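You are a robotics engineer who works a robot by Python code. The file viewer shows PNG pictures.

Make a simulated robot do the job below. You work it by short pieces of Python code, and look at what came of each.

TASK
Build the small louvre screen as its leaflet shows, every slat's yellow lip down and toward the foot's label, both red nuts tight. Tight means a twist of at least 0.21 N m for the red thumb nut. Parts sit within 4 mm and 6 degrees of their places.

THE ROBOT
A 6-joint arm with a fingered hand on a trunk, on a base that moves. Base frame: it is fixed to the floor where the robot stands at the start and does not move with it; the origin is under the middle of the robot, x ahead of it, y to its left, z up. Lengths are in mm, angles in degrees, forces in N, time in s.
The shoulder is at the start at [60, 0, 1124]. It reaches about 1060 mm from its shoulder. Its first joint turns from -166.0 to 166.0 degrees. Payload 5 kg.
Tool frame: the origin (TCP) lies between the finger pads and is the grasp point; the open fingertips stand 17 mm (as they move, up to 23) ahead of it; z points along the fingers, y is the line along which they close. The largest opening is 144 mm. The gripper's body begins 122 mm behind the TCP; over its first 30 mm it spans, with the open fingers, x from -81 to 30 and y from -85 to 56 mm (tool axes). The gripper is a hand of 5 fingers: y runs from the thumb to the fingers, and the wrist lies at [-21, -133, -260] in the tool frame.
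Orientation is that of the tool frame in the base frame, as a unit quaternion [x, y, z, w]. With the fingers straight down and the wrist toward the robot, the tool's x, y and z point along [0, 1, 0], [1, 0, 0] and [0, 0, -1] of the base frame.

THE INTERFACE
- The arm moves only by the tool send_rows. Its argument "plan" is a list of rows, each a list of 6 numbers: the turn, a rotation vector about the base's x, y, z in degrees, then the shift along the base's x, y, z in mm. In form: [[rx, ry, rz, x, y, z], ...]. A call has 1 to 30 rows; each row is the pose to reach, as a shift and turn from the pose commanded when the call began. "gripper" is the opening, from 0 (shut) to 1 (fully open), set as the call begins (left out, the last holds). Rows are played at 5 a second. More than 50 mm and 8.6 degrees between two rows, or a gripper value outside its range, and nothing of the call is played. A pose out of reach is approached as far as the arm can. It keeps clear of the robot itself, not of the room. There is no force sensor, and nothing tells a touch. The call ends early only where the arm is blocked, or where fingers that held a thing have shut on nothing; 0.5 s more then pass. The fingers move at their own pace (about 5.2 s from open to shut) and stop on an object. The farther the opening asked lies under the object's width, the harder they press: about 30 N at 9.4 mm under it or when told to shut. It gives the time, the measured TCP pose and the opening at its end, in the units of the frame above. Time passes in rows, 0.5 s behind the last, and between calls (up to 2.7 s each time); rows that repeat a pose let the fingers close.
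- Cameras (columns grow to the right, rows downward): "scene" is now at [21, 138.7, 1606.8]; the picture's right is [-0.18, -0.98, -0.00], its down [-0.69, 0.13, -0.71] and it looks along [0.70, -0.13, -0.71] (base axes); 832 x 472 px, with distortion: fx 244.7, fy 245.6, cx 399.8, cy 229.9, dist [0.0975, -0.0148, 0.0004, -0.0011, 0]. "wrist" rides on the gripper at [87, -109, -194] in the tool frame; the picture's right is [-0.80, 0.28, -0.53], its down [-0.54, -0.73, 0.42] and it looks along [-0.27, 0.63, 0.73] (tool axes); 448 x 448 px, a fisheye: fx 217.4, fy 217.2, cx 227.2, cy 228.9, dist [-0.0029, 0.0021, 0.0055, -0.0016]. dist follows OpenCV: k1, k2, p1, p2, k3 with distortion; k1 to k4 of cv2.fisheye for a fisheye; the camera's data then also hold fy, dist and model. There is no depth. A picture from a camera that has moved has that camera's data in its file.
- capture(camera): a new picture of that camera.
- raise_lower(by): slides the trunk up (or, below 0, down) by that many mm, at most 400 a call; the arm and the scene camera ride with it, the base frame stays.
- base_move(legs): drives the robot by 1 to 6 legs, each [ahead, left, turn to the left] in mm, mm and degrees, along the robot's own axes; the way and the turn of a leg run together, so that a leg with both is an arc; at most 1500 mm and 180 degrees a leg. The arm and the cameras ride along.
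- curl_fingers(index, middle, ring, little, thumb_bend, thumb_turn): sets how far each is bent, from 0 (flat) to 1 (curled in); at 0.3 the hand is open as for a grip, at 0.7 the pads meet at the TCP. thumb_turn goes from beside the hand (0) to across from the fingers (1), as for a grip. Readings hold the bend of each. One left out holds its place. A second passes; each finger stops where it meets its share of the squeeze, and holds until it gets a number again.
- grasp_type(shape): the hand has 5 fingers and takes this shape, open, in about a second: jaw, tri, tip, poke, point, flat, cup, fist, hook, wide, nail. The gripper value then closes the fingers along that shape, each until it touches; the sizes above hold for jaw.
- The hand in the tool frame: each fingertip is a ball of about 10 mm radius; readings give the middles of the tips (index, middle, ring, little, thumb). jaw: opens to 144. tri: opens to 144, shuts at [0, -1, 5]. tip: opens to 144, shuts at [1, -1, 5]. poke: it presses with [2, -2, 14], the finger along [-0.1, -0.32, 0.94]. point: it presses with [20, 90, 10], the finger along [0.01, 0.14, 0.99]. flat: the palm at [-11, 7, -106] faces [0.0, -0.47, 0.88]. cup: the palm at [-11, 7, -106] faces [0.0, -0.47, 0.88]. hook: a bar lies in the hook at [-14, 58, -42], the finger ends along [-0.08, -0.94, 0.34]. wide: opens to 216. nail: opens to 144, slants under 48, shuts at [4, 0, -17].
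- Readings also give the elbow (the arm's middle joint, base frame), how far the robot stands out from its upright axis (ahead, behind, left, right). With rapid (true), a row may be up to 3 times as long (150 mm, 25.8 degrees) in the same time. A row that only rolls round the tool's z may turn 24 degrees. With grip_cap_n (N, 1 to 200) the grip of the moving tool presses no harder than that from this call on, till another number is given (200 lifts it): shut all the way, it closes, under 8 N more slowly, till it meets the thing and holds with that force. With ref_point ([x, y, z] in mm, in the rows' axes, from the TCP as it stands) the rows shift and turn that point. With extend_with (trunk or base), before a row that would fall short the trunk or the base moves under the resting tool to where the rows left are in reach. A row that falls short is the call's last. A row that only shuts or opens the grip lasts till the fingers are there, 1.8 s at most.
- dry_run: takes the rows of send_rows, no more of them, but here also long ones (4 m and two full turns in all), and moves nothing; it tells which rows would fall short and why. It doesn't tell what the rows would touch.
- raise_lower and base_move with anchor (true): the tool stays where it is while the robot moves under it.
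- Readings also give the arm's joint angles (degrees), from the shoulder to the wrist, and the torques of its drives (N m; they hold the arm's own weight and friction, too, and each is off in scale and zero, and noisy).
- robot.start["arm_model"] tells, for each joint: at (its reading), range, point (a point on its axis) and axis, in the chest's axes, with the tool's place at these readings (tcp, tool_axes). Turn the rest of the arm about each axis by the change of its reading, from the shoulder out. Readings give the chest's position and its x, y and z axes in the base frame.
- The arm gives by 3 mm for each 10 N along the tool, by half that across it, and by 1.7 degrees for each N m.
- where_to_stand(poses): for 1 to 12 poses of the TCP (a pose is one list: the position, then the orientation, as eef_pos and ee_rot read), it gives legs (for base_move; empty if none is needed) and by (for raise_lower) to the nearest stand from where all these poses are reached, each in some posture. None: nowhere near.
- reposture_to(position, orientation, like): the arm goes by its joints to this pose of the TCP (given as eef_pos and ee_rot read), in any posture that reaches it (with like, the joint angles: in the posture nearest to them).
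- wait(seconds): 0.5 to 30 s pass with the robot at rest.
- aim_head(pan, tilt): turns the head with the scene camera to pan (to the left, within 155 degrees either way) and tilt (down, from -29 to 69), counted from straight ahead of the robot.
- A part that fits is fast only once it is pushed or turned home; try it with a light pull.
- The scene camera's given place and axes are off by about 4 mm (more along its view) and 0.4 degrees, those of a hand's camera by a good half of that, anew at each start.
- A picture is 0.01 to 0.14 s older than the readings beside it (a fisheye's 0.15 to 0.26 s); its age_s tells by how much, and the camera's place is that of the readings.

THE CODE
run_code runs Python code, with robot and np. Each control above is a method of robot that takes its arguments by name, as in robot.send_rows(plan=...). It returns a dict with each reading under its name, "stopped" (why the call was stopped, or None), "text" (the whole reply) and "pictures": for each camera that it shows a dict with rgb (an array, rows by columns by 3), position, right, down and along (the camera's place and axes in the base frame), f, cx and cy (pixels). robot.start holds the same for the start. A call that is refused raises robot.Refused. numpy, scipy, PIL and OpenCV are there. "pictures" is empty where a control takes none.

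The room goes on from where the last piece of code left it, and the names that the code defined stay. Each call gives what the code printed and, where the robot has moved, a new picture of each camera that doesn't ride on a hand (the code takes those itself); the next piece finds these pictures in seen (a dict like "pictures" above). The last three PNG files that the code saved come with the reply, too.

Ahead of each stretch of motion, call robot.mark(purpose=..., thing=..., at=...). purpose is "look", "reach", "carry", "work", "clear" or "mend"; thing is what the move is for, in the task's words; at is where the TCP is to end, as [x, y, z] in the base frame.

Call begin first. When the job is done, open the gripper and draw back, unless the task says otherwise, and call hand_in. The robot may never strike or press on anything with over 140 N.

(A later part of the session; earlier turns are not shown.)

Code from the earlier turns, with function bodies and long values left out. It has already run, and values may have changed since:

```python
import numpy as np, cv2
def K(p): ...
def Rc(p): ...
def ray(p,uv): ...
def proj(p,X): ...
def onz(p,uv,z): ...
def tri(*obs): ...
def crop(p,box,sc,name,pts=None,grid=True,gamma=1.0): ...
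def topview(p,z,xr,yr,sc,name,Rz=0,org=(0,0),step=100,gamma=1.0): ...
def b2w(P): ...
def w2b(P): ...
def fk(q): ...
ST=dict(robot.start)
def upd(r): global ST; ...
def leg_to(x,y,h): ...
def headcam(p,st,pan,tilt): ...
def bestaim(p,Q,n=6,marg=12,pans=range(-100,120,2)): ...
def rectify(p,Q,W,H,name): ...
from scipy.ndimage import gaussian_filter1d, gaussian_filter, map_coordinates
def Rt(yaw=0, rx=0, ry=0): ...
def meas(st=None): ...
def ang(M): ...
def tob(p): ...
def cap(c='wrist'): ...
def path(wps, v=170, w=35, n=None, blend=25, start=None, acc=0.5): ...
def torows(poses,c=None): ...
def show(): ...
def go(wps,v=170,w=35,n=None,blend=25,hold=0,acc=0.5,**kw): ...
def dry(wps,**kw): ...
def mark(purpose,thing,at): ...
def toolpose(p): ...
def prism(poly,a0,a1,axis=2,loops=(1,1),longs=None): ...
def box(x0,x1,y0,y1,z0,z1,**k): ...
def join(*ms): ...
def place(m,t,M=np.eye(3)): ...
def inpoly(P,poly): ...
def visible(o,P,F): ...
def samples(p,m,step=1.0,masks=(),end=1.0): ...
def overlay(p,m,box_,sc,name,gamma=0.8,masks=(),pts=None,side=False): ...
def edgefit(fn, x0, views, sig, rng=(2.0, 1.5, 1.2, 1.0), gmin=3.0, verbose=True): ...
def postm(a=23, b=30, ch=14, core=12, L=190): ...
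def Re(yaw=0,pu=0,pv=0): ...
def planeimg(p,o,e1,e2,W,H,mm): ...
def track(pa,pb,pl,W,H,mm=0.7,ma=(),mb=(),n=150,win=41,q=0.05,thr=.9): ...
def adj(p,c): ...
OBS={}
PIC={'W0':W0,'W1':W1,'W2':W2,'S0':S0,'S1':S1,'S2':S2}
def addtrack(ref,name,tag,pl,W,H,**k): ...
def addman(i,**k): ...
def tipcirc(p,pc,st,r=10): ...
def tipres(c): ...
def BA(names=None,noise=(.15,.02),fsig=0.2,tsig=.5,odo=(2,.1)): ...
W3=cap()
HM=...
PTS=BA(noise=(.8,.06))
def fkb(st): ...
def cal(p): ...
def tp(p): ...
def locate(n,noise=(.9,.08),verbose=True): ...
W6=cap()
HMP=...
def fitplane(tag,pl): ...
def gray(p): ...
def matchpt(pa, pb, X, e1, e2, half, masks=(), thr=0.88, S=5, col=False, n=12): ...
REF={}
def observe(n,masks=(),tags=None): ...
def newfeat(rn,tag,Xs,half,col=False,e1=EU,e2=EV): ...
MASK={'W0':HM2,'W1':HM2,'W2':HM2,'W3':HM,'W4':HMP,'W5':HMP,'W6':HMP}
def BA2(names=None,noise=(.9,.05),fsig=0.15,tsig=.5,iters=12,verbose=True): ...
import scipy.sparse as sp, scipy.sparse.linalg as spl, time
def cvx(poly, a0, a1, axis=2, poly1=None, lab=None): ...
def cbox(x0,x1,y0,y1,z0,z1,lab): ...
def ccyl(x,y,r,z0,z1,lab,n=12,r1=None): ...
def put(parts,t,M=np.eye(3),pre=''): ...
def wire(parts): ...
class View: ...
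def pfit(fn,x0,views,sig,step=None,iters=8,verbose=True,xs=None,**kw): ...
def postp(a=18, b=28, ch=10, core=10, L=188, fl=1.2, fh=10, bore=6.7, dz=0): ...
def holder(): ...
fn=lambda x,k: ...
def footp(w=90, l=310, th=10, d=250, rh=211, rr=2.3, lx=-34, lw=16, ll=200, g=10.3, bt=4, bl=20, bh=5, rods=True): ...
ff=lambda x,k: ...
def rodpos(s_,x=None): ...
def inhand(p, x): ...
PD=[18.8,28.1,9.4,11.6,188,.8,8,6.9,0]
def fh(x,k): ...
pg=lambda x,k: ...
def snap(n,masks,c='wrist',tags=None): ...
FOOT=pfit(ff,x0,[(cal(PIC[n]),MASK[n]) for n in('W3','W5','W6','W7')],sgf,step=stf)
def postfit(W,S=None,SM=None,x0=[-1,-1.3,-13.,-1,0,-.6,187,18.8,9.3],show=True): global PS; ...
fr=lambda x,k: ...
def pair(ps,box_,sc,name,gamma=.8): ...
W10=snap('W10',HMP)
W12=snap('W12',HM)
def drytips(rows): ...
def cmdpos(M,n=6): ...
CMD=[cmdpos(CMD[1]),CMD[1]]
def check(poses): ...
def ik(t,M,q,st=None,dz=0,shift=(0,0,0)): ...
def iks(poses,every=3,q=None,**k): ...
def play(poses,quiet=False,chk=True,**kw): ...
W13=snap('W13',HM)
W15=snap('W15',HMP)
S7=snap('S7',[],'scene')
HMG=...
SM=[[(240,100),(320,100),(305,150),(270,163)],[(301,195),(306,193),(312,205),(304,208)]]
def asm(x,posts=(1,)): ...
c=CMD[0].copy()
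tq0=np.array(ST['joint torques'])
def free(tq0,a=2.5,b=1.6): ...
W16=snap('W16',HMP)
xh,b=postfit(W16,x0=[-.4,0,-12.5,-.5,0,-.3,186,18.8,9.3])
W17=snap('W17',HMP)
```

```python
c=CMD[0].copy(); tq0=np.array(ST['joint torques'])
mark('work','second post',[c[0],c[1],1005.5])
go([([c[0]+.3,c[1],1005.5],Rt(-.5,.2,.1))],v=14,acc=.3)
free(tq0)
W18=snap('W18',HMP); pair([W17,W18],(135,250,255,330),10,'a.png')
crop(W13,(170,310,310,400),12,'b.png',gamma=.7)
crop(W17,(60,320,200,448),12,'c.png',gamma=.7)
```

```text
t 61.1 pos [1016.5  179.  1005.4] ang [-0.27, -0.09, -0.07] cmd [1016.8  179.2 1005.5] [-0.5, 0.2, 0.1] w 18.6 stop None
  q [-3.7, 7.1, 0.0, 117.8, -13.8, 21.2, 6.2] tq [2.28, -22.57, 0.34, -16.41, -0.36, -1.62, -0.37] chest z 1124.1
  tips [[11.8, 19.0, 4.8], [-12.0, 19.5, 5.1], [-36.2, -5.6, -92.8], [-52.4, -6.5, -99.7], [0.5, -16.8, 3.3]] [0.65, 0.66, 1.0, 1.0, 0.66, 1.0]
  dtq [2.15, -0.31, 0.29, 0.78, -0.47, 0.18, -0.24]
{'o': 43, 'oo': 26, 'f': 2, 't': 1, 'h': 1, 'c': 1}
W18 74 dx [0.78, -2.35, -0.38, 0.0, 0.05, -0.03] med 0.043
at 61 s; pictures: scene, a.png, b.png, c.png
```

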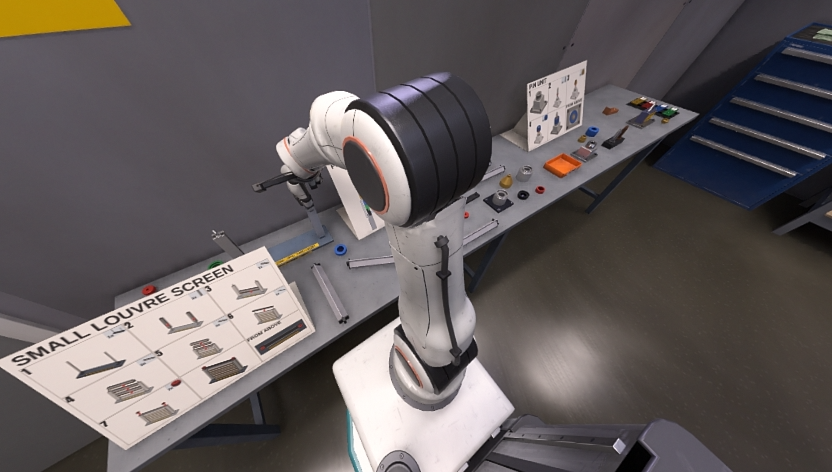

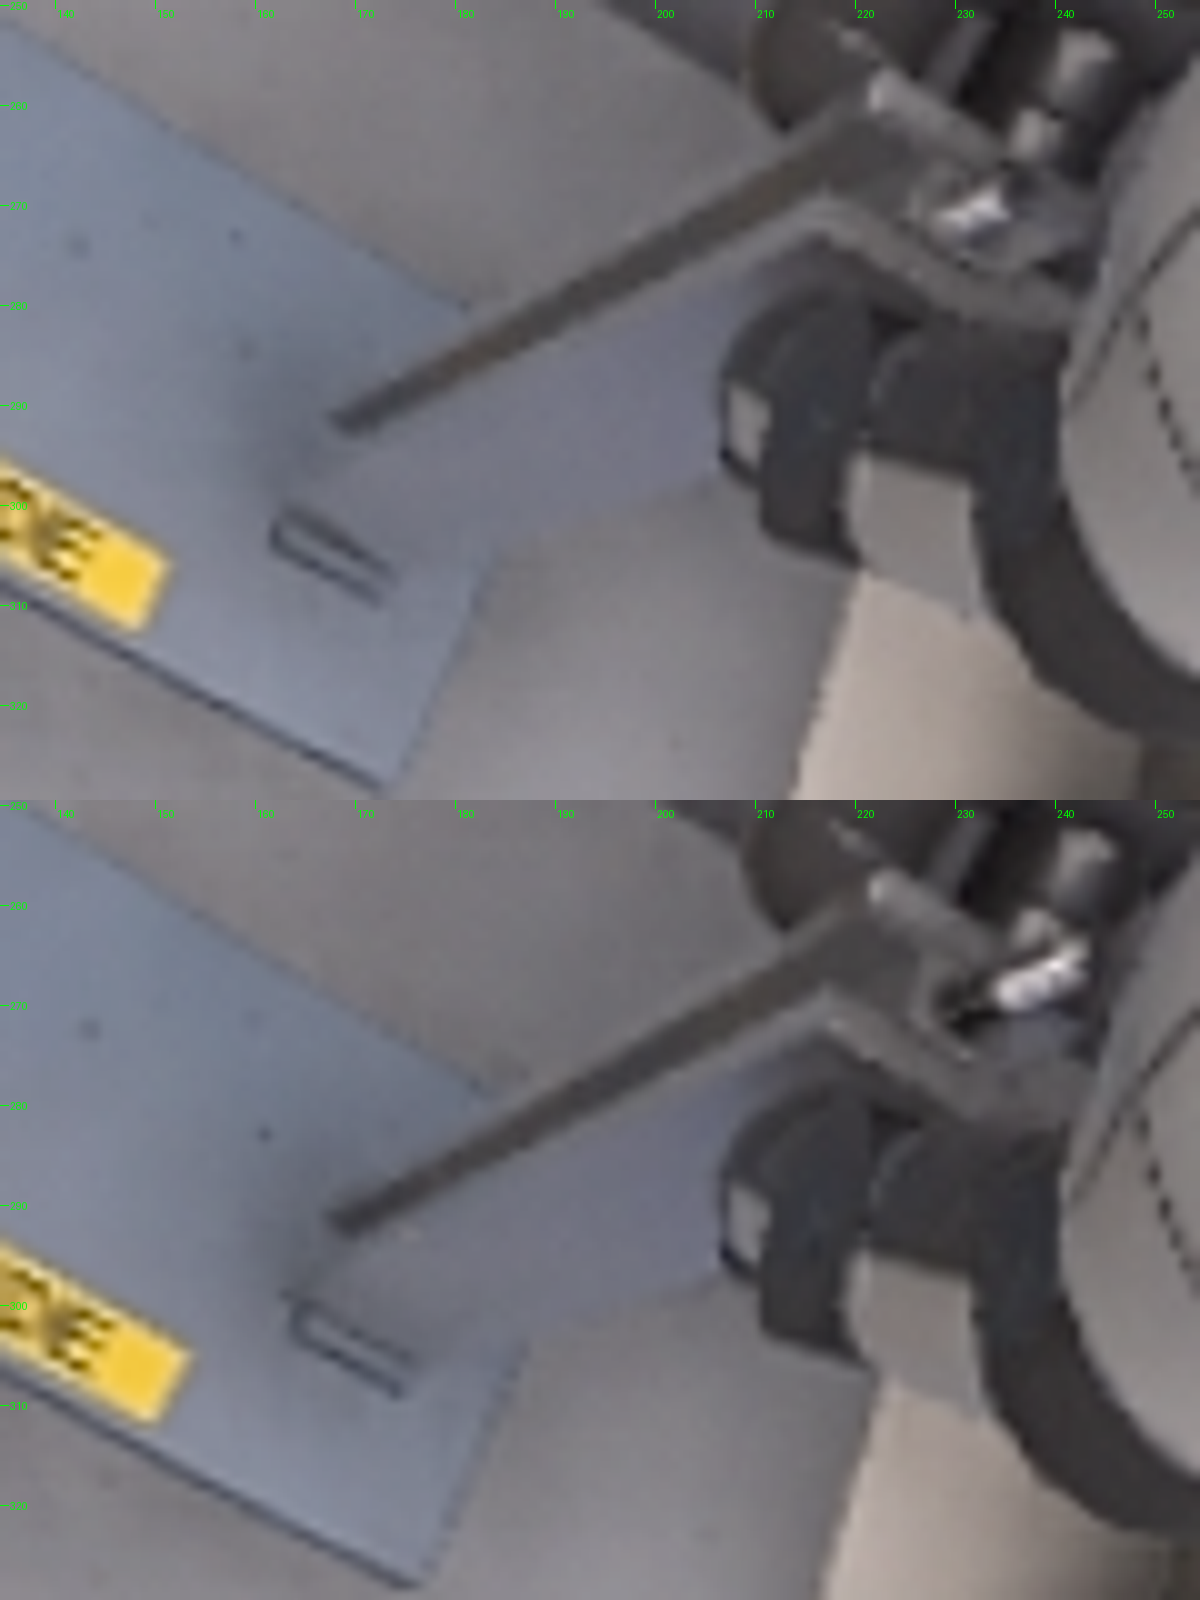

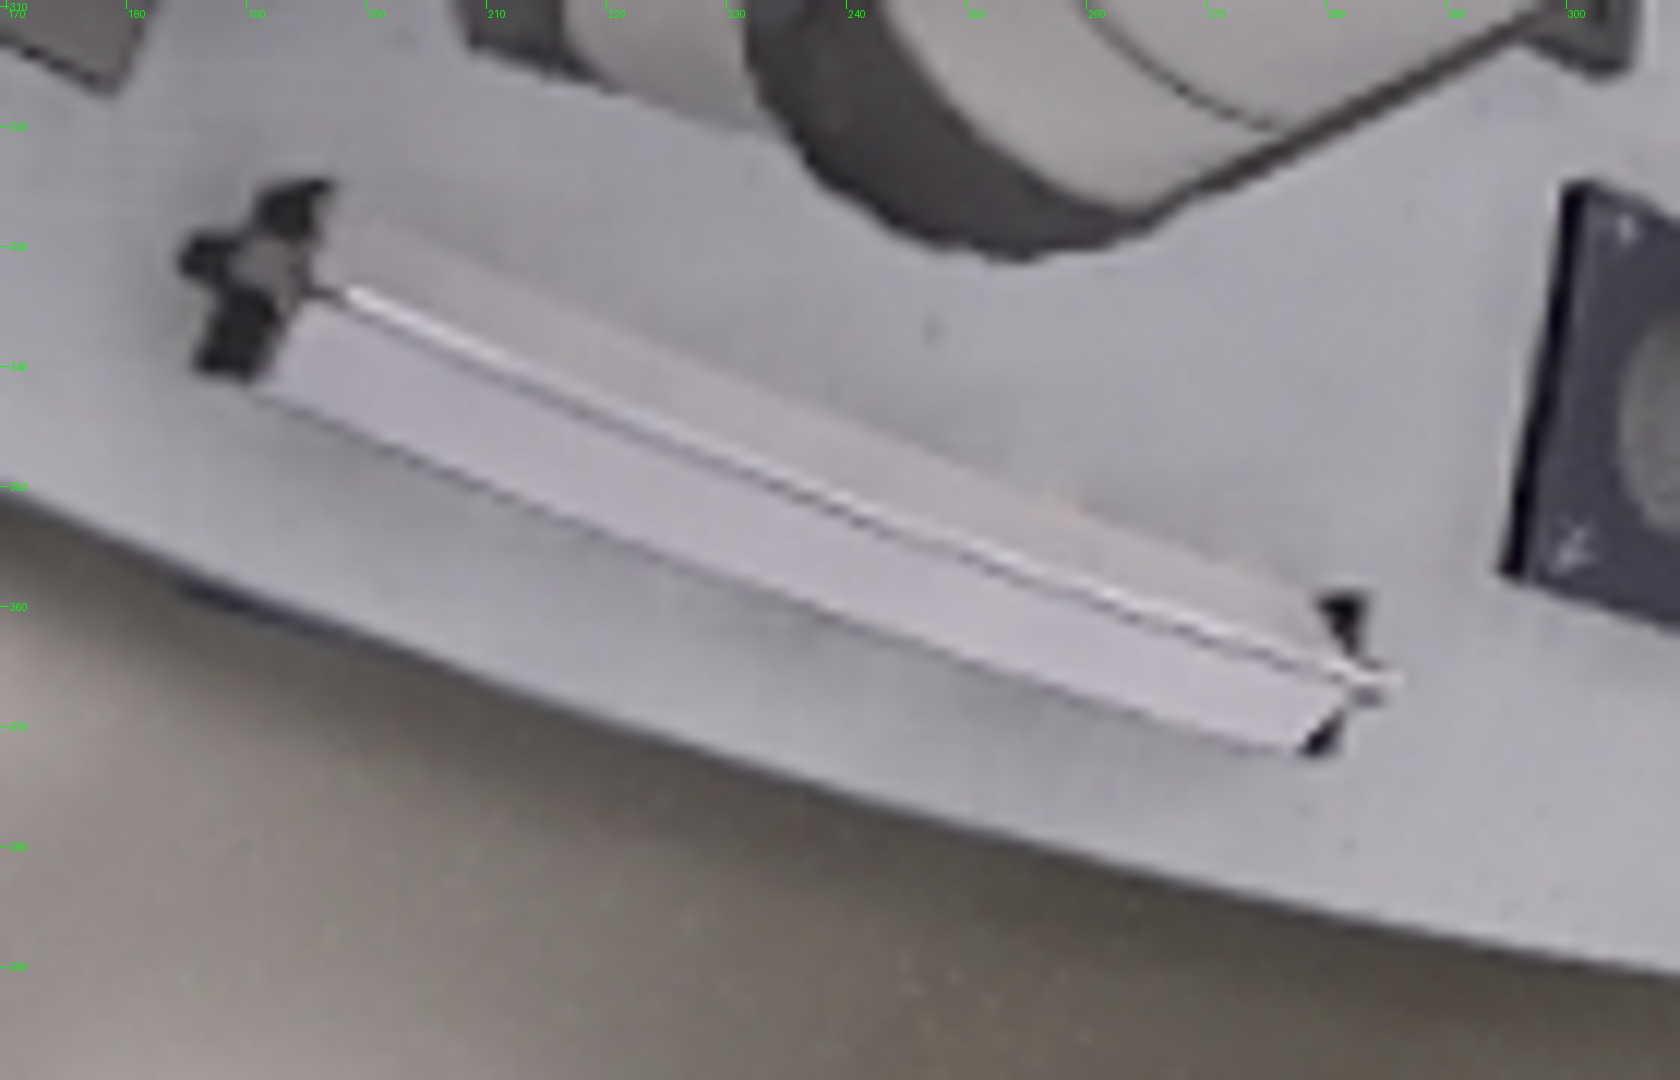

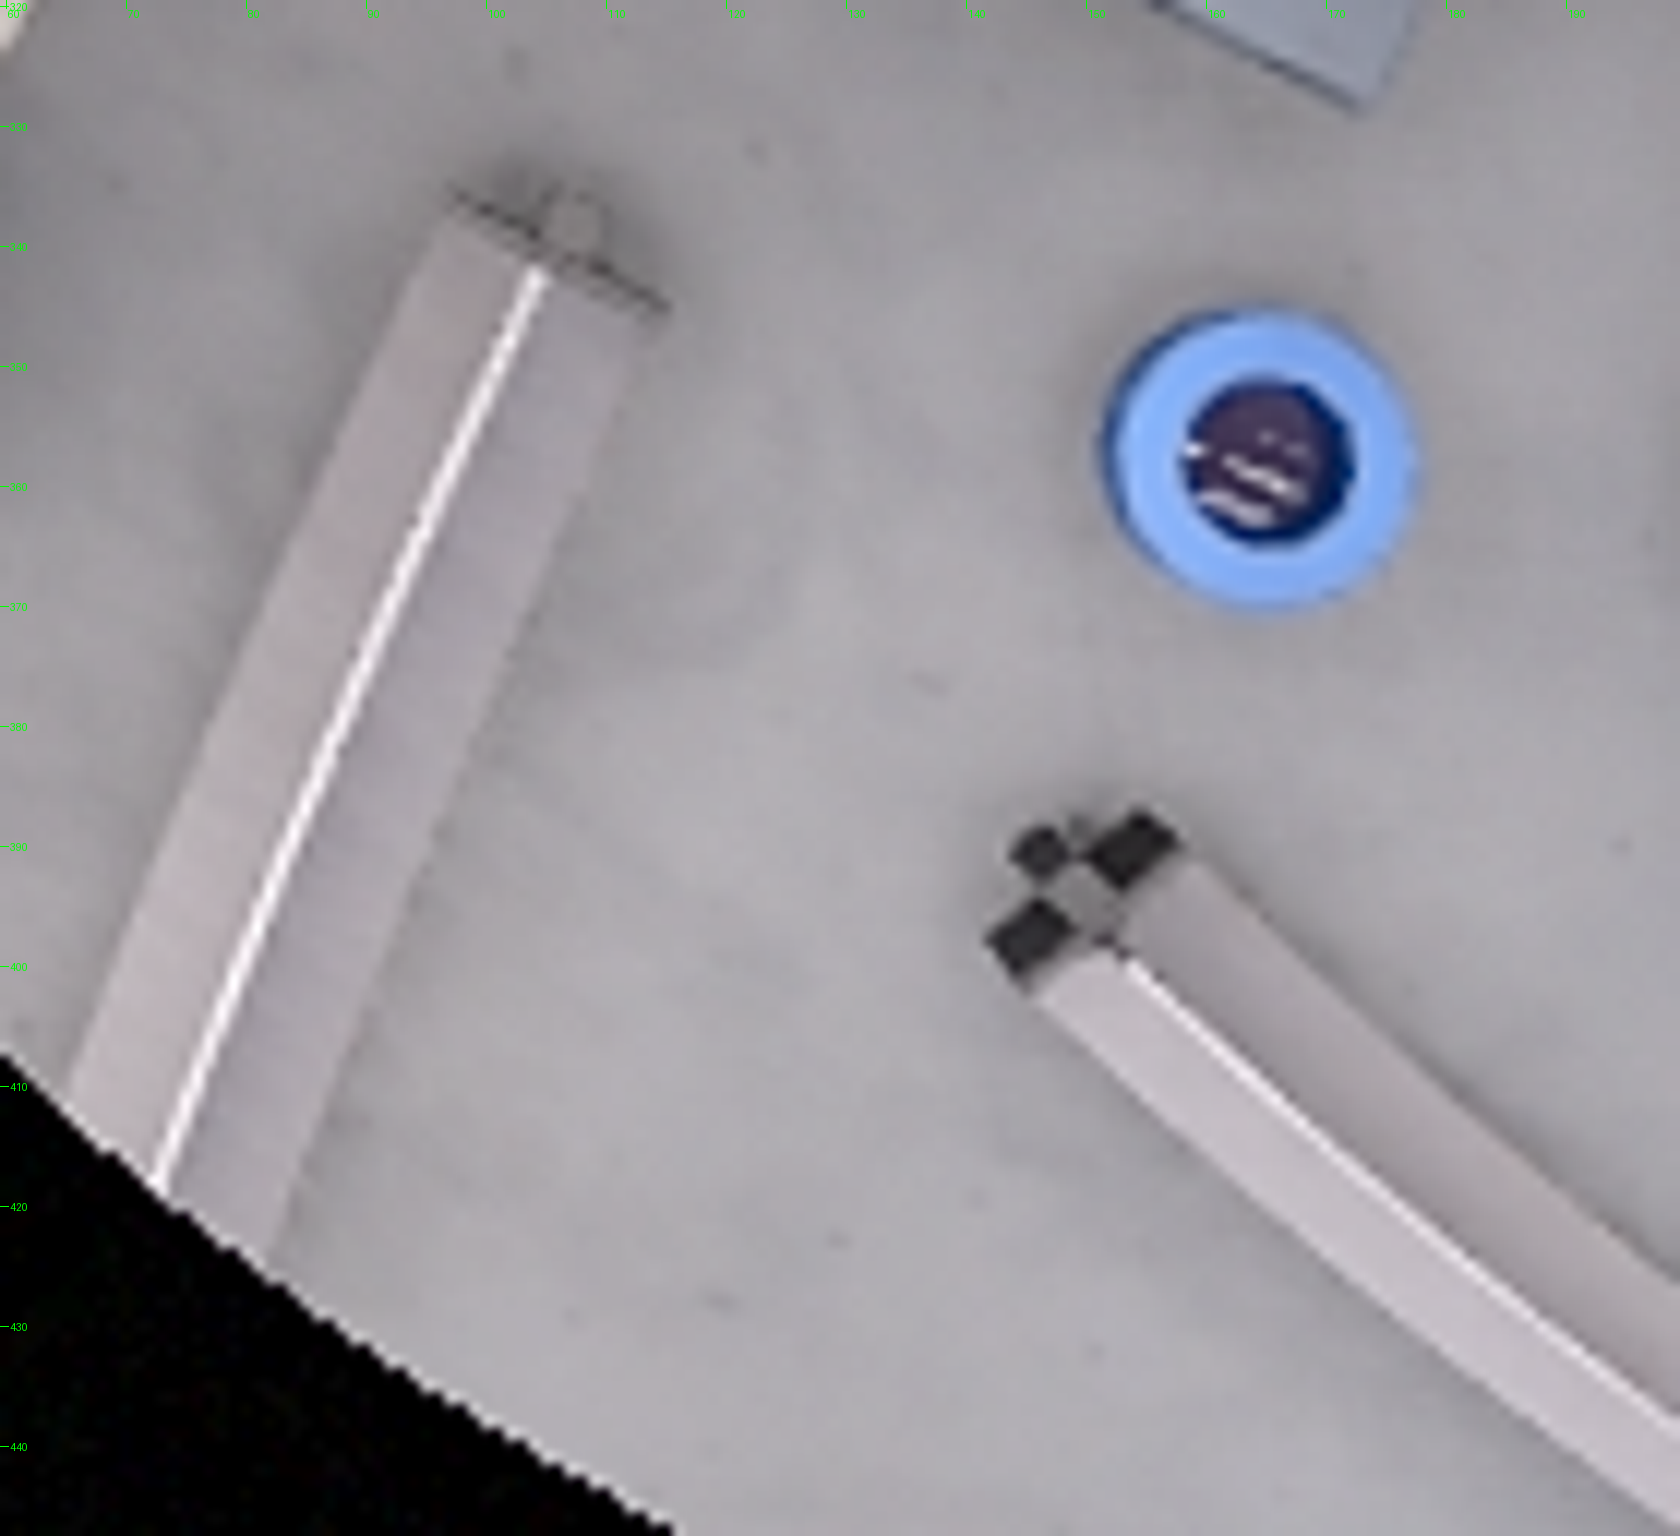

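```python
OBS.pop('W17b'); PIC.pop('W17b')
ZT=823.5
def findspecks(n,ur,vr,minc=3.0):
    p=cal(PIC[n]); us=np.arange(*ur,1.); vs=np.arange(*vr,1.); U,V=np.meshgrid(us,vs,indexing='ij'); P=np.stack([U,V,U*0+ZT],-1); uv=proj(p,P).astype(np.float32)
    g=cv2.remap(gray(PIC[n]),uv[...,0],uv[...,1],cv2.INTER_CUBIC); d=gaussian_filter(g,5)-gaussian_filter(g,1.3)
    from scipy.ndimage import maximum_filter
    ring=np.hypot(*np.mgrid[-13:14,-13:14]); fp=(ring>6)&(ring<13.5)
    ok=(d==maximum_filter(d,15))&(d>minc)&(maximum_filter(np.abs(d),footprint=fp)<np.minimum(.62*d,4))&(np.linalg.norm(P-p['position'],axis=-1)<560)&(g>70)
    out=[]
    for X,q in zip(P[ok],uv[ok]):
        if any(inpoly(q[None],np.array(m,float))[0] for m in MASK[n]): continue
        if any(i[0] in 'ts' and np.linalg.norm(Y[:2]-X[:2])<8 for i,Y in PTS.items()): continue
        out.append(X)
    newfeat(n,'s',out,8); return np.array(out)
for n,ur,vr in[('W17',(780,1130),(-150,480)),('W10',(880,1130),(250,760)),('W13',(680,930),(-500,200)),('W3',(680,930),(-500,200)),('W1',(680,1100),(-800,-200))]:
    print(n,len(findspecks(n,ur,vr)))
newfeat('W10','k',[onz(cal(W10),(64.3,161),ZT)],12)
newfeat('W17','k',[onz(cal(W17),(62.5,318.5),826.5)],12)
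addman('nut2',W10=(78.7,188),W12=(69.5,173.2),W6=(65,201.6),W17=(11.3,131.5))
def observe(n,masks=(),tags=None):
    c={}
    for i,(rn,e1,e2,half,col) in REF.items():
        if rn==n or i not in PTS or (tags and i[0] not in tags): continue
        ca=cal(PIC[rn]); d=ray(ca,OBS[rn][i]); nn=np.cross(e1,e2); X=ca['position']+d*((PTS[i]-ca['position'])@nn)/(d@nn)
        if i[0] in 'st' and np.linalg.norm(X-PIC[n]['position'])>640: continue
        uv=matchpt(PIC[rn],PIC[n],X,e1,e2,half,masks,col=col,thr=.8 if i[0] in 'st' else .88,S=3 if 'dx' in PIC[n] else 7)
        if uv is not None: OBS.setdefault(n,{})[i]=uv; c[i[0]]=c.get(i[0],0)+1
        else: OBS.get(n,{}).pop(i,None)
    return c
for n in MASK:
    if n in PIC and n[0]=='W' and n!='W0': print(n,observe(n,MASK[n]))
def prune(th=1.0):
    k=0
    for n in OBS:
        c=cal(PIC[n])
        for i in list(OBS[n]):
            if i in PTS and i in REF and REF[i][0]!=n and np.linalg.norm(proj(c,PTS[i])-OBS[n][i])>th: OBS[n].pop(i); k+=1
    for i in [i for i in REF if i[0] in 'st' and abs(PTS[i][2]-ZT)>8]:
        REF.pop(i); PTS.pop(i); [o.pop(i,None) for o in OBS.values()]; k+=1
    return k
t0=time.time(); BA2(noise=(1.1,.05),verbose=False,iters=6); print(prune()); BA2(noise=(1.1,.05),iters=6); print(time.time()-t0)
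Z=np.array([X for i,X in PTS.items() if i[0] in 'st' and sum(i in o for o in OBS.values())>=5]); print(Z)
```

```text
W17 19
W10 14
W13 4
W3 5
W1 7
W1 {'f': 1, 't': 2, 'h': 2, 'c': 1, 's': 1}
W2 {'o': 46, 'oo': 25, 'f': 2, 't': 1, 'h': 3, 'c': 1, 's': 12, 'k': 1}
W3 {'o': 37, 'oo': 22, 'f': 2, 't': 2, 's': 8, 'k': 1}
W4 {'o': 38, 'oo': 21, 'f': 2, 't': 2, 'h': 2, 'c': 1, 's': 10, 'k': 1}
W5 {'o': 48, 'oo': 23, 'f': 2, 'h': 3, 'c': 1, 's': 12, 'k': 1}
W6 {'o': 64, 'oo': 41, 'l': 25, 'h': 2, 'c': 1, 's': 3, 'k': 2}
W7 {'o': 62, 'oo': 41, 'l': 27, 'f': 2, 'h': 2, 'c': 1, 'k': 2}
W8 {'o': 60, 'oo': 39, 'l': 23, 'f': 2, 't': 1, 'h': 1, 'c': 1, 's': 8, 'k': 2}
W9 {'o': 59, 'oo': 34, 'l': 22, 'f': 2, 't': 1, 'h': 1, 'c': 1, 's': 10, 'k': 2}
W10 {'o': 30, 'oo': 15, 'f': 2, 't': 1, 'c': 1, 's': 1, 'k': 1}
W11 {'o': 28, 'oo': 16, 'f': 2, 't': 1, 'c': 1, 's': 14, 'k': 2}
W12 {'o': 31, 'oo': 19, 'l': 20, 'f': 1, 't': 1, 'h': 2, 'c': 1, 's': 14, 'k': 2}
W13 {'o': 54, 'oo': 31, 'f': 2, 't': 1, 'h': 3, 'c': 1, 's': 6, 'k': 1}
W14 {'o': 53, 'oo': 29, 'f': 2, 't': 1, 'h': 1, 'c': 1, 's': 12, 'k': 1}
W15 {'o': 78, 'oo': 53, 'f': 2, 't': 1, 'h': 2, 'c': 1, 's': 12, 'k': 2}
W16 {'o': 77, 'oo': 52, 'f': 2, 't': 1, 'h': 2, 'c': 1, 's': 12, 'k': 2}
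W17 {'o': 52, 'oo': 28, 'f': 2, 't': 1, 'h': 1, 'c': 1, 's': 6}
W18 {'o': 44, 'oo': 27, 'f': 2, 't': 1, 'h': 1, 'c': 1, 's': 23, 'k': 1}
wrist [0.35, 0.99, 3.37, -0.24, -0.06, -0.06, 0.04] [0.33, 0.33, 0.84, 0.04, 0.05, 0.03, 0.04]
scene [2.7, 1.93, -5.34, -0.44, 0.13, -0.11, -0.16] [0.92, 0.96, 1.11, 0.06, 0.05, 0.04, 0.08]
13
wrist [0.34, 0.98, 3.37, -0.24, -0.06, -0.06, 0.04] [0.33, 0.33, 0.84, 0.04, 0.05, 0.03, 0.04]
scene [2.7, 1.93, -5.36, -0.44, 0.13, -0.11, -0.16] [0.92, 0.96, 1.11, 0.06, 0.05, 0.04, 0.08]
W1 163 0.033 [-0.05, -1.19, 0.9, -0.02, 0.02, 0.02] 
W2 97 0.027 [-0.12, -0.1, 0.18, -0.03, 0.07, -0.02] (array([-0.3, -1. , -0.3]), array([-0.8, -0.3,  0.5]))
W0 141 0.034 [0.57, -0.48, -0.07, 0.12, -0.03, 0.05] 
S0 96 0.039 [0.57, -0.78, 0.28, 0.02, -0.05, 0.01] 
S1 103 0.043 [-0.35, -0.29, 0.07, -0.0, -0.03, 0.01] 
S2 97 0.033 [0.15, 0.06, 0.02, -0.0, 0.0, -0.01] 
W3 88 0.024 [-2.23, -0.77, -1.04, -0.04, -0.1, 0.03] (array([ 0.5, -0.1, -0.4]), array([ 0.4,  0.8, -0.6]))
W4 78 0.022 [-0.19, -0.45, 1.45, 0.06, -0.0, -0.02] (array([-0.6,  0.9,  0.4]), array([-0.2,  0.9, -0.6]))
W5 96 0.03 [-2.15, 0.51, 0.32, -0.02, 0.02, -0.02] (array([-0.8, -0.3, -1.4]), array([-0.8,  0.3, -2.5]))
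W6 145 0.033 [-1.63, 0.15, 2.94, 0.0, -0.04, 0.04] (array([ 0.1,  0.2, -1.6]), array([ 0.9,  1. , -1.8]))
S3 63 0.018 [-0.01, -0.01, -0.0, -0.0, 0.0, -0.01] 
W7 140 0.037 [-1.35, 0.69, 0.91, -0.06, 0.01, -0.04] (array([-0.4, -0.8,  0.2]), array([-0.5,  0.4,  0.3]))
S4 66 0.019 [0.09, 0.16, -0.18, 0.0, 0.01, 0.0] 
W8 138 0.04 [-1.29, 0.44, 0.21, 0.02, -0.05, 0.01] (array([-0.3, -0.4, -0.7]), array([-0.7,  0.8,  0.3]))
S5 60 0.018 [0.02, 0.23, -0.1, 0.0, 0.01, 0.0] 
W9 132 0.037 [-1.22, -0.46, 0.15, 0.06, 0.01, -0.02] (array([0.5, 0.3, 0.7]), array([-0.6,  0.6, -0. ]))
S6 54 0.017 [0.09, 0.13, -0.04, 0.0, 0.01, -0.0] 
W10 63 0.045 [-0.94, -1.03, -0.7, -0.04, 0.02, 0.04] (array([-0.7,  0.4,  1.8]), array([0.7, 1.2, 1.9]))
W11 61 0.04 [-0.57, 0.29, 0.59, -0.02, -0.01, 0.03] (array([-0.3,  0.1, -1.3]), array([ 0.7,  0.9, -0.7]))
W12 94 0.031 [-2.15, -0.58, 1.14, -0.07, 0.0, -0.02] (array([-0.5, -1.7, -1.4]), array([-1.6, -0.3, -0.1]))
W13 103 0.022 [-1.05, 1.11, 0.14, 0.01, -0.04, -0.07] (array([-1.2, -0.3,  0.2]), array([-1.1, -2.2,  0.7]))
W14 100 0.026 [-0.02, 0.5, -0.11, 0.04, -0.06, 0.11] (array([-0.4, -1.3,  1.1]), array([-1.7, -1.8,  0.3]))
W15 149 0.031 [0.04, -0.14, 0.77, 0.03, 0.01, -0.01] (array([0.6, 0.5, 0.1]), array([ 0.2, -0.5, -0.5]))
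S7 66 0.02 [0.08, 0.06, 0.05, -0.01, 0.0, -0.01] 
W16 148 0.03 [1.02, -0.69, 0.41, 0.07, -0.0, 0.03] (array([ 0.6, -0.3,  2. ]), array([ 0.3, -0.2,  1.6]))
W17 106 0.035 [0.34, -1.79, -0.06, 0.05, -0.0, -0.02] (array([ 0.6, -0.2,  1.4]), array([1.1, 0.1, 2. ]))
W18 94 0.027 [-0.07, -1.53, -0.01, -0.03, 0.03, -0.04] (array([0.8, 0.3, 2.3]), array([0.5, 0.1, 2.2]))
2.290762186050415
[[ 914.7  403.7  821.4]
 [ 769.  -101.5  821.6]
 [ 778.5  169.9  822. ]
 [ 793.7  -43.6  822.5]
 [ 805.7  -19.7  822.1]
 [ 847.   -38.3  822.5]
 [ 851.8   -9.2  822.4]
 [ 864.6  174.1  823.6]
 [ 877.8   65.6  821.7]
 [1006.2   97.7  820.9]
 [1085.1  401.9  823.1]
 [ 927.2  529.   821.7]
 [ 928.   715.7  821.5]
 [ 943.2  490.1  822.3]
 [ 948.4  455.1  822.1]
 [ 951.2  683.4  823.9]
 [ 955.8  268.2  821.7]
 [ 964.   714.9  823. ]
 [1072.8  637.8  820.5]
 [ 760.1  167.8  823. ]
 [ 776.2  156.7  822.4]
 [ 732.8 -332.2  821.7]]
at 61 s; pictures: none, as the robot has not moved
```

```python
ZT=822.2
def slatp(Lb=216,pt=2,pw=36,H=26,tw=8,tl=8,rw=16,ze=8,zr=22,ft=2.2,zf=34,zl=3,lip=True):
    P=[]; h=Lb/2
    for s_,n in((-1,'a'),(1,'b')):
        y=sorted((s_*h,s_*(h+pt))); P.append(cbox(-pw/2,pw/2,*y,0,H,'e'+n)); y=sorted((s_*(h+pt),s_*(h+pt+tl))); P.append(cbox(-tw/2,tw/2,*y,0,H,'t'+n))
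    P.append(cvx([(-rw,ze),(0,zr),(rw,ze),(rw-1.2,ze-1.2),(-rw+1.2,ze-1.2)],-h,h,axis=1,lab='r'))
    P.append(cbox(-ft/2,ft/2,-h,h,zr-3,zf,'n'))
    P.append(cbox(-rw-.1,-rw+1.5,-h,h,zl,ze,'y'))
    return P
def slat0(p,a,b,lipdir):
    A,B=onz(cal(p),a,ZT+26),onz(cal(p),b,ZT+26); d=B-A; yaw=np.degrees(np.arctan2(d[1],d[0]))-90
    if -Re(yaw)[:2,0]@lipdir<0: yaw+=180
    print(np.linalg.norm(d)); return np.r_[(A+B)[:2]/2,(yaw+180)%360-180]
SL={}
SL['B']=slat0(W3,(48.8,186.5),(107.3,302.3),(1,-1)); SL['C']=slat0(W13,(191,331.3),(285,367),(1,0)); SL['A']=slat0(W6,(158,340.8),(130.8,414.3),(0,-1))
print(SL)
SD=[216,2,36,26,8,8,16,8,22,2.2,34,3]
fs=lambda x,k: put(slatp(*x[3:]),[x[0],x[1],ZT],Re(x[2]))
for k,(n,b) in enumerate((('W17','B'),('W13','C'),('W3','A'))): overlay(cal(PIC[n]),wire(fs(np.r_[SL[b],SD],0)),None,10,'abc'[k]+'.png')
```

```text
227.50451231778052
232.42841623456434
225.33403186485938
{'B': array([795.2,  46.6, 153.3]), 'C': array([ 692.4, -316.9,  179.3]), 'A': array([790.7, 247.7,  91.8])}
at 61 s; pictures: a.png, b.png, c.png
```

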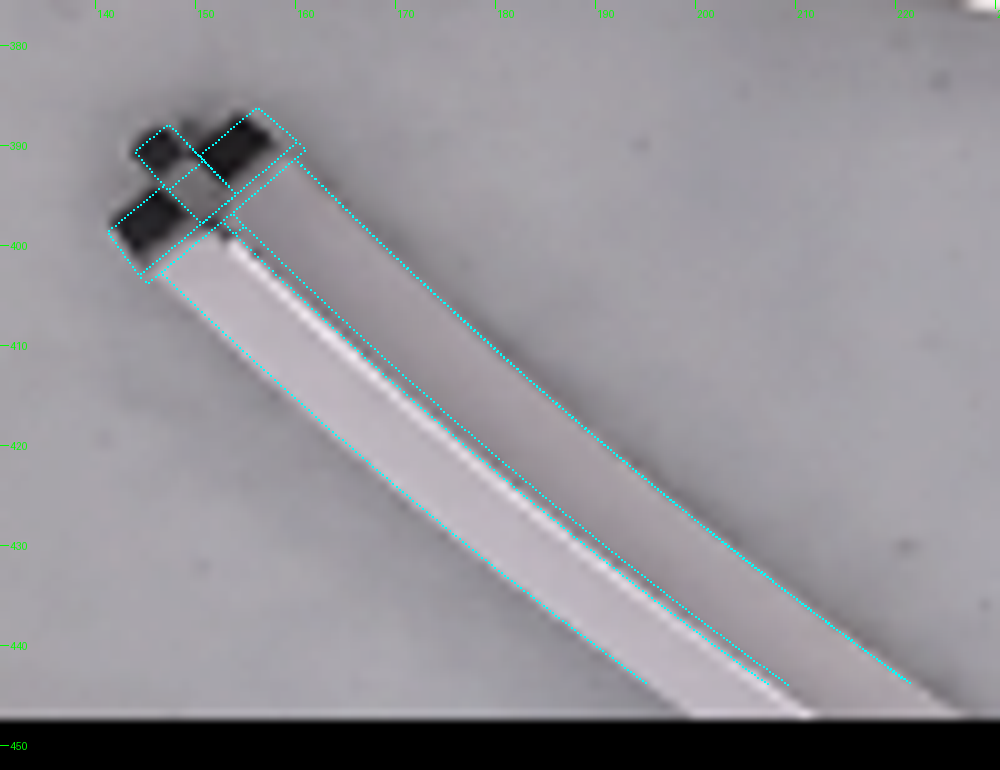

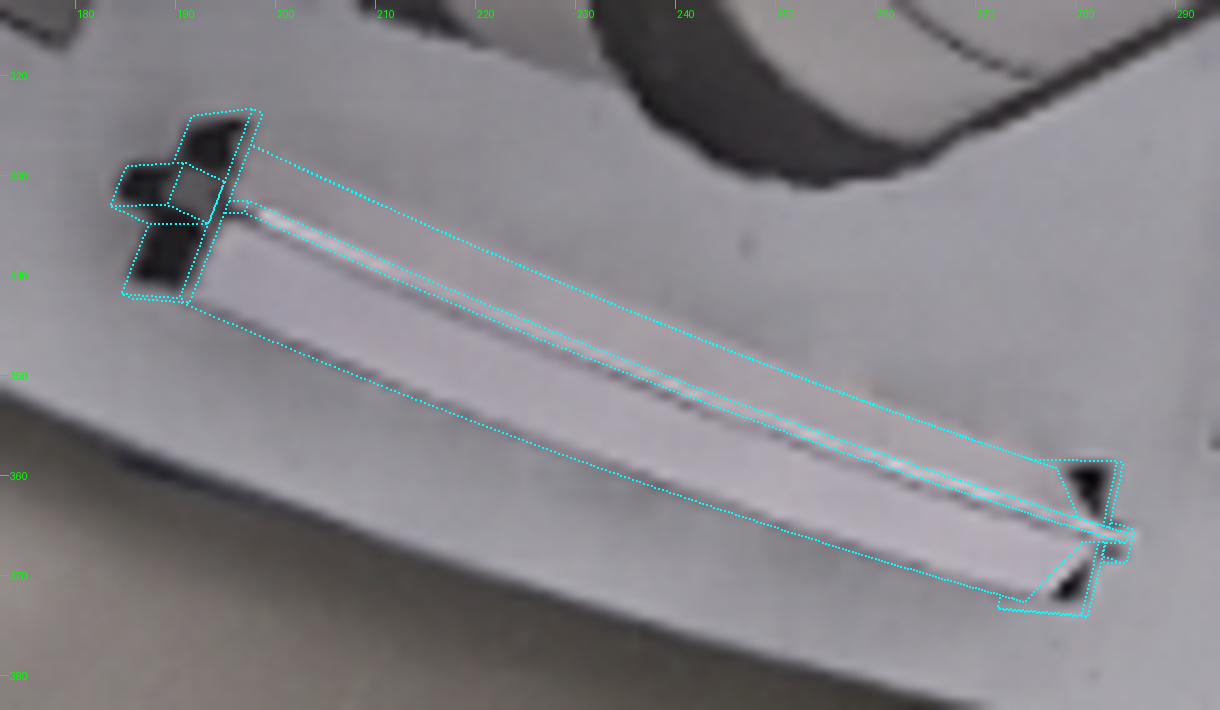

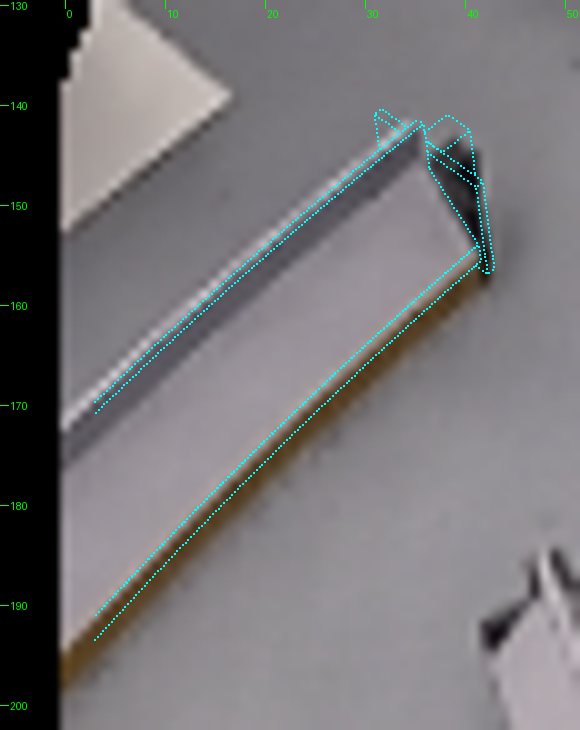

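```python
VS=[('B','W3'),('B','W13'),('B','W17'),('B','W15'),('B','W12'),('C','W13'),('C','W1'),('C','W3'),('A','W3'),('A','W17'),('A','W15'),('A','W13')]
def fs3(x,k):
    i='BCA'.index(VS[k][0]); return put(slatp(*x[9:]),[x[3*i],x[3*i+1],ZT],Re(x[3*i+2]))
x0=np.r_[SL['B'],SL['C'],SL['A']+[0,-1.5,0],216,2,33,25,8,8,16,7,22,2.2,34,1.5]
t0=time.time()
xs=pfit(fs3,x0,[(cal(PIC[n]),MASK[n]) for b,n in VS],[2,2,1]*3+[3,1,3,3,1,2,2,3,3,1,3,2],step=[.4,.4,.3]*3+[.8,.4,.8,.6,.6,.4,.4,.6,.6,.4,.6,.6],iters=14)
print(time.time()-t0)
pfit.V[2].img(12).save('a.png'); pfit.V[5].img(12).save('b.png'); pfit.V[11].img(12).save('c.png')
```

```text
pfit [796.24, 47.84, 153.76, 693.22, -316.95, 179.32, 789.07, 245.81, 90.75, 214.31, 2.8, 31.88, 23.52, 7.74, 7.92, 15.82, 9.85, 20.49, 1.94, 30.66, -0.51] 
  sd [0.02, 0.02, 0.01, 0.02, 0.03, 0.01, 0.06, 0.02, 0.02, 0.07, 0.04, 0.07, 0.06, 0.06, 0.05, 0.02, 0.06, 0.1, 0.03, 0.04, 0.08] cost [0.411, 0.525, 0.583, 0.593, 0.5, 0.498, 0.538, 0.439, 0.734, 0.396, 0.546, 0.789] it 13
105.6582293510437
at 61 s; pictures: a.png, b.png, c.png
```

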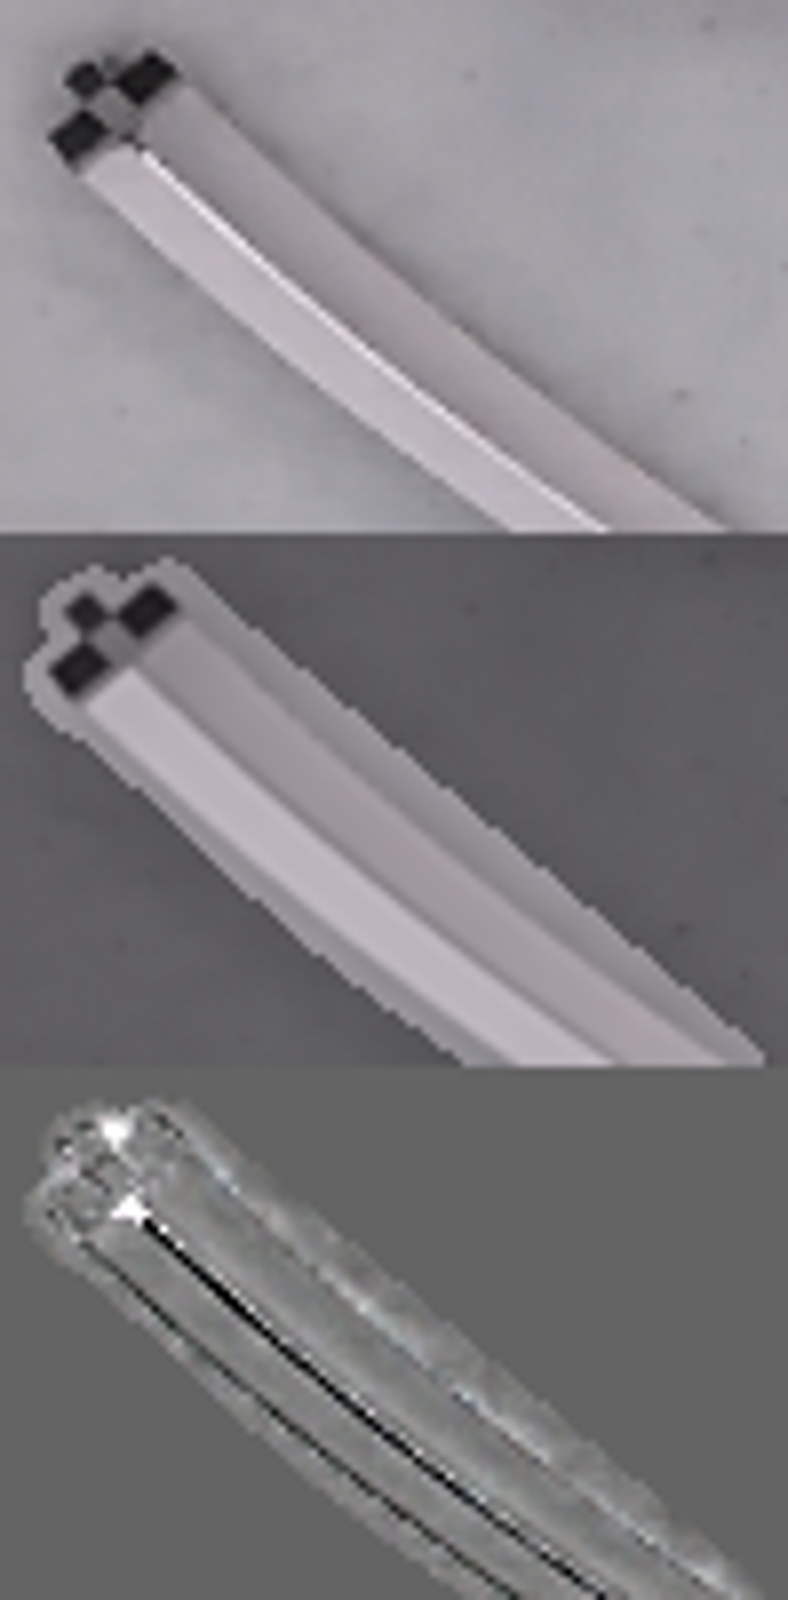

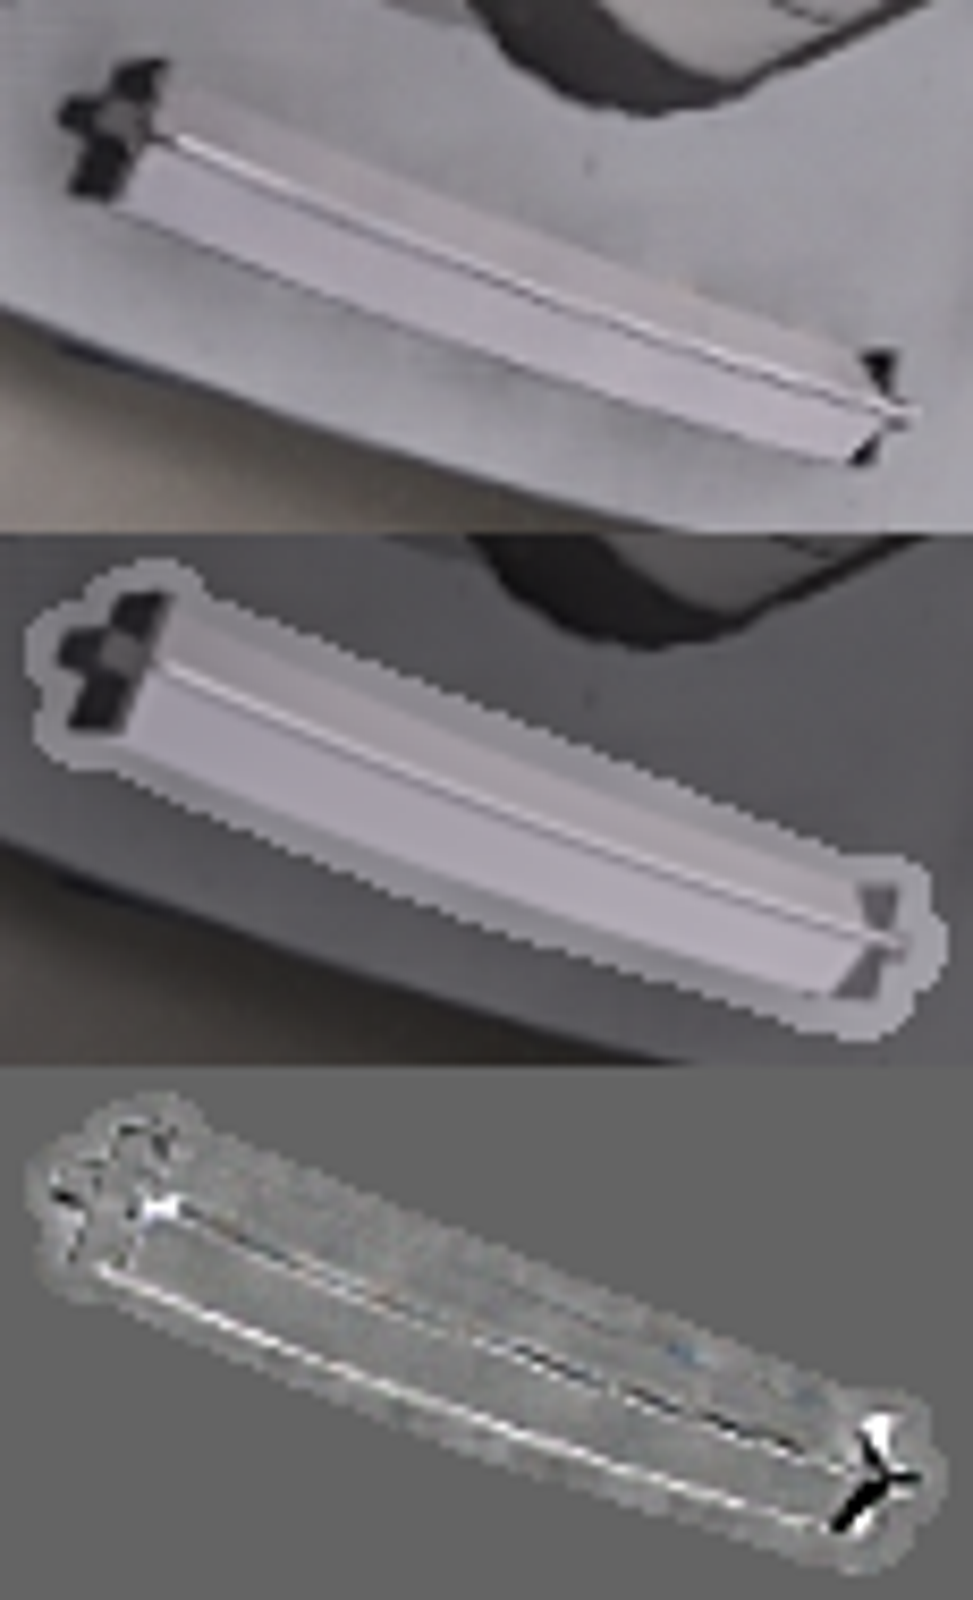

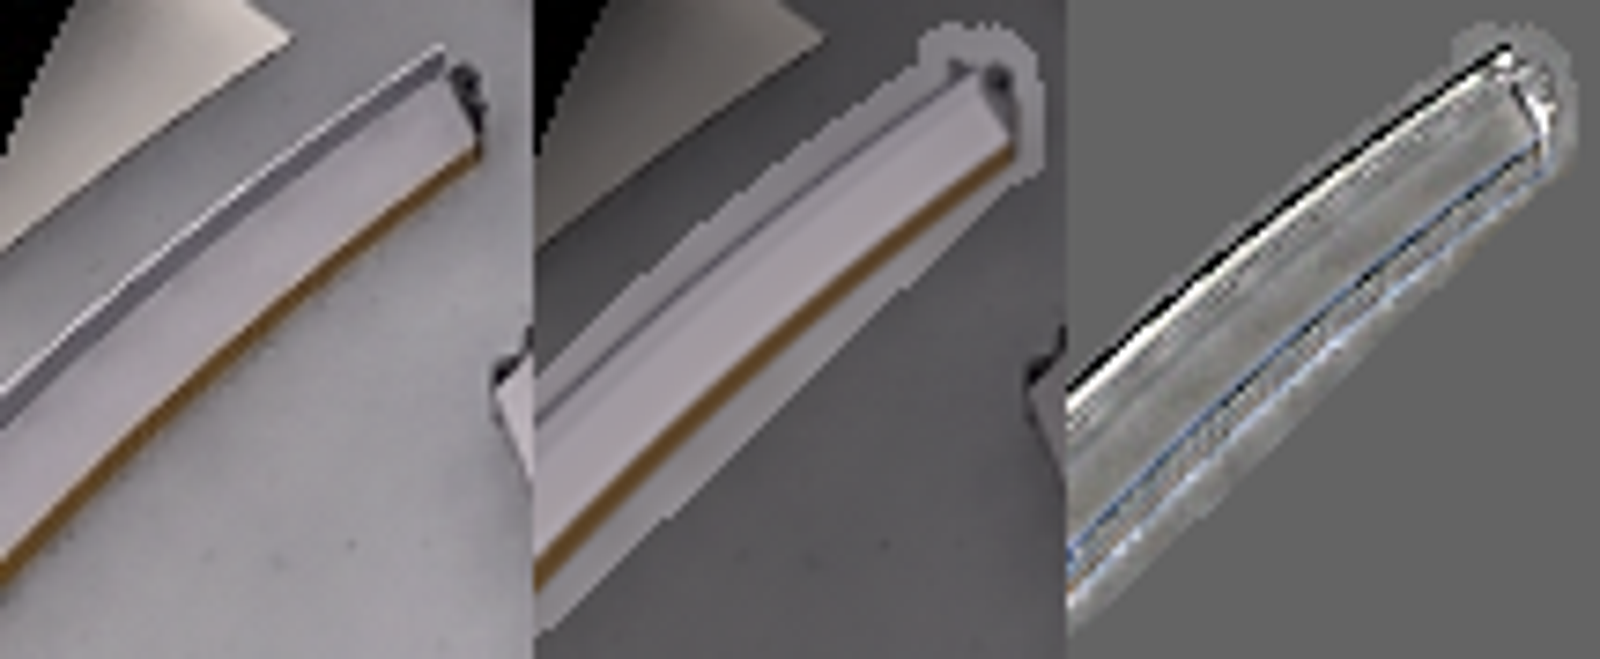

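```python
def colors(s,C,lam=1.0):
    act=[l for l in range(len(C)) if np.abs(C[l]).sum()>.3]; A=sp.hstack([sp.diags(C[l])@s.B for l in act]).tocsr(); A.eliminate_zeros(); ng=s.B.shape[1]; mu=s.y.mean(0)
    Rg=sp.block_diag([s.L*(lam*(.15 if l==0 else 1))+sp.eye(ng)*.03/ng for l in act]); s.wt=np.sqrt(s.wt)
    for it in range(2):
        Aw=sp.diags(s.wt)@A; lu=spl.splu((A.T@Aw+Rg).tocsc()); c=lu.solve(Aw.T@(s.y-mu)); r=A@c+mu-s.y
        if it==0: s.wt=(1+(r**2).mean(1)/50)**-.65
    F=np.zeros((len(C),len(s.y),3))
    for k,l in enumerate(act): F[l]=s.B@c[k*ng:(k+1)*ng]
    s.r=r; return F,r,Aw,lu
View.colors=colors
def slatp(Lb=216,pt=2,pw=32,H=24,tw=8,tl=8,rw=16,ze=9,zr=26,ft=2,zf=37,zl=0):
    P=[]; h=Lb/2
    for s_,n in((-1,'a'),(1,'b')):
        y=sorted((s_*h,s_*(h+pt))); P.append(cbox(-pw/2,pw/2,*y,0,H,'e'+n)); y=sorted((s_*(h+pt),s_*(h+pt+tl))); P.append(cbox(-tw/2,tw/2,*y,0,H,'t'+n))
    P.append(cvx([(-rw,ze),(0,zr),(rw,ze),(rw-1.4,ze-1.4),(-rw+1.4,ze-1.4)],-h,h,axis=1,lab='r'))
    P.append(cbox(-ft/2,ft/2,-h,h,zr-3,zf,'n'))
    P.append(cbox(-rw+.1,-rw+2,-h,h,zl,ze-.5,'y')); P.append(cbox(rw-2,rw-.1,-h,h,ze-4,ze-.5,'z'))
    return P
VS=[('B','W3'),('B','W13'),('B','W17'),('B','W15'),('C','W13'),('C','W1'),('A','W3'),('A','W17'),('A','W15'),('A','W13')]
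x0=np.r_[xs[:9],216,2,32,24,7.8,8,15.8,9.5,26,2,37,0]
xs=pfit(fs3,x0,[(cal(PIC[n]),MASK[n]) for b,n in VS],[2,2,1]*3+[3,.3,3,3,1,2,2,3,3,.3,3,2],step=[.4,.4,.3]*3+[.8,.4,.8,.6,.6,.4,.4,.6,.6,.4,.6,.6],iters=8)
pfit.V[2].img(12).save('a.png'); pfit.V[4].img(12).save('b.png'); pfit.V[9].img(12).save('c.png')
```

```text
pfit [796.05, 48.14, 153.72, 692.84, -316.81, 179.29, 788.78, 245.96, 90.71, 214.41, 2.7, 31.68, 23.76, 7.38, 7.9, 15.64, 10.38, 27.72, 2.08, 33.04, -1.21] 
  sd [0.02, 0.02, 0.01, 0.02, 0.03, 0.01, 0.04, 0.02, 0.01, 0.05, 0.03, 0.06, 0.07, 0.07, 0.05, 0.02, 0.04, 0.06, 0.02, 0.04, 0.07] cost [0.345, 0.538, 0.522, 0.567, 0.458, 0.532, 0.735, 0.393, 0.508, 0.78] it 7
at 61 s; pictures: a.png, b.png, c.png
```

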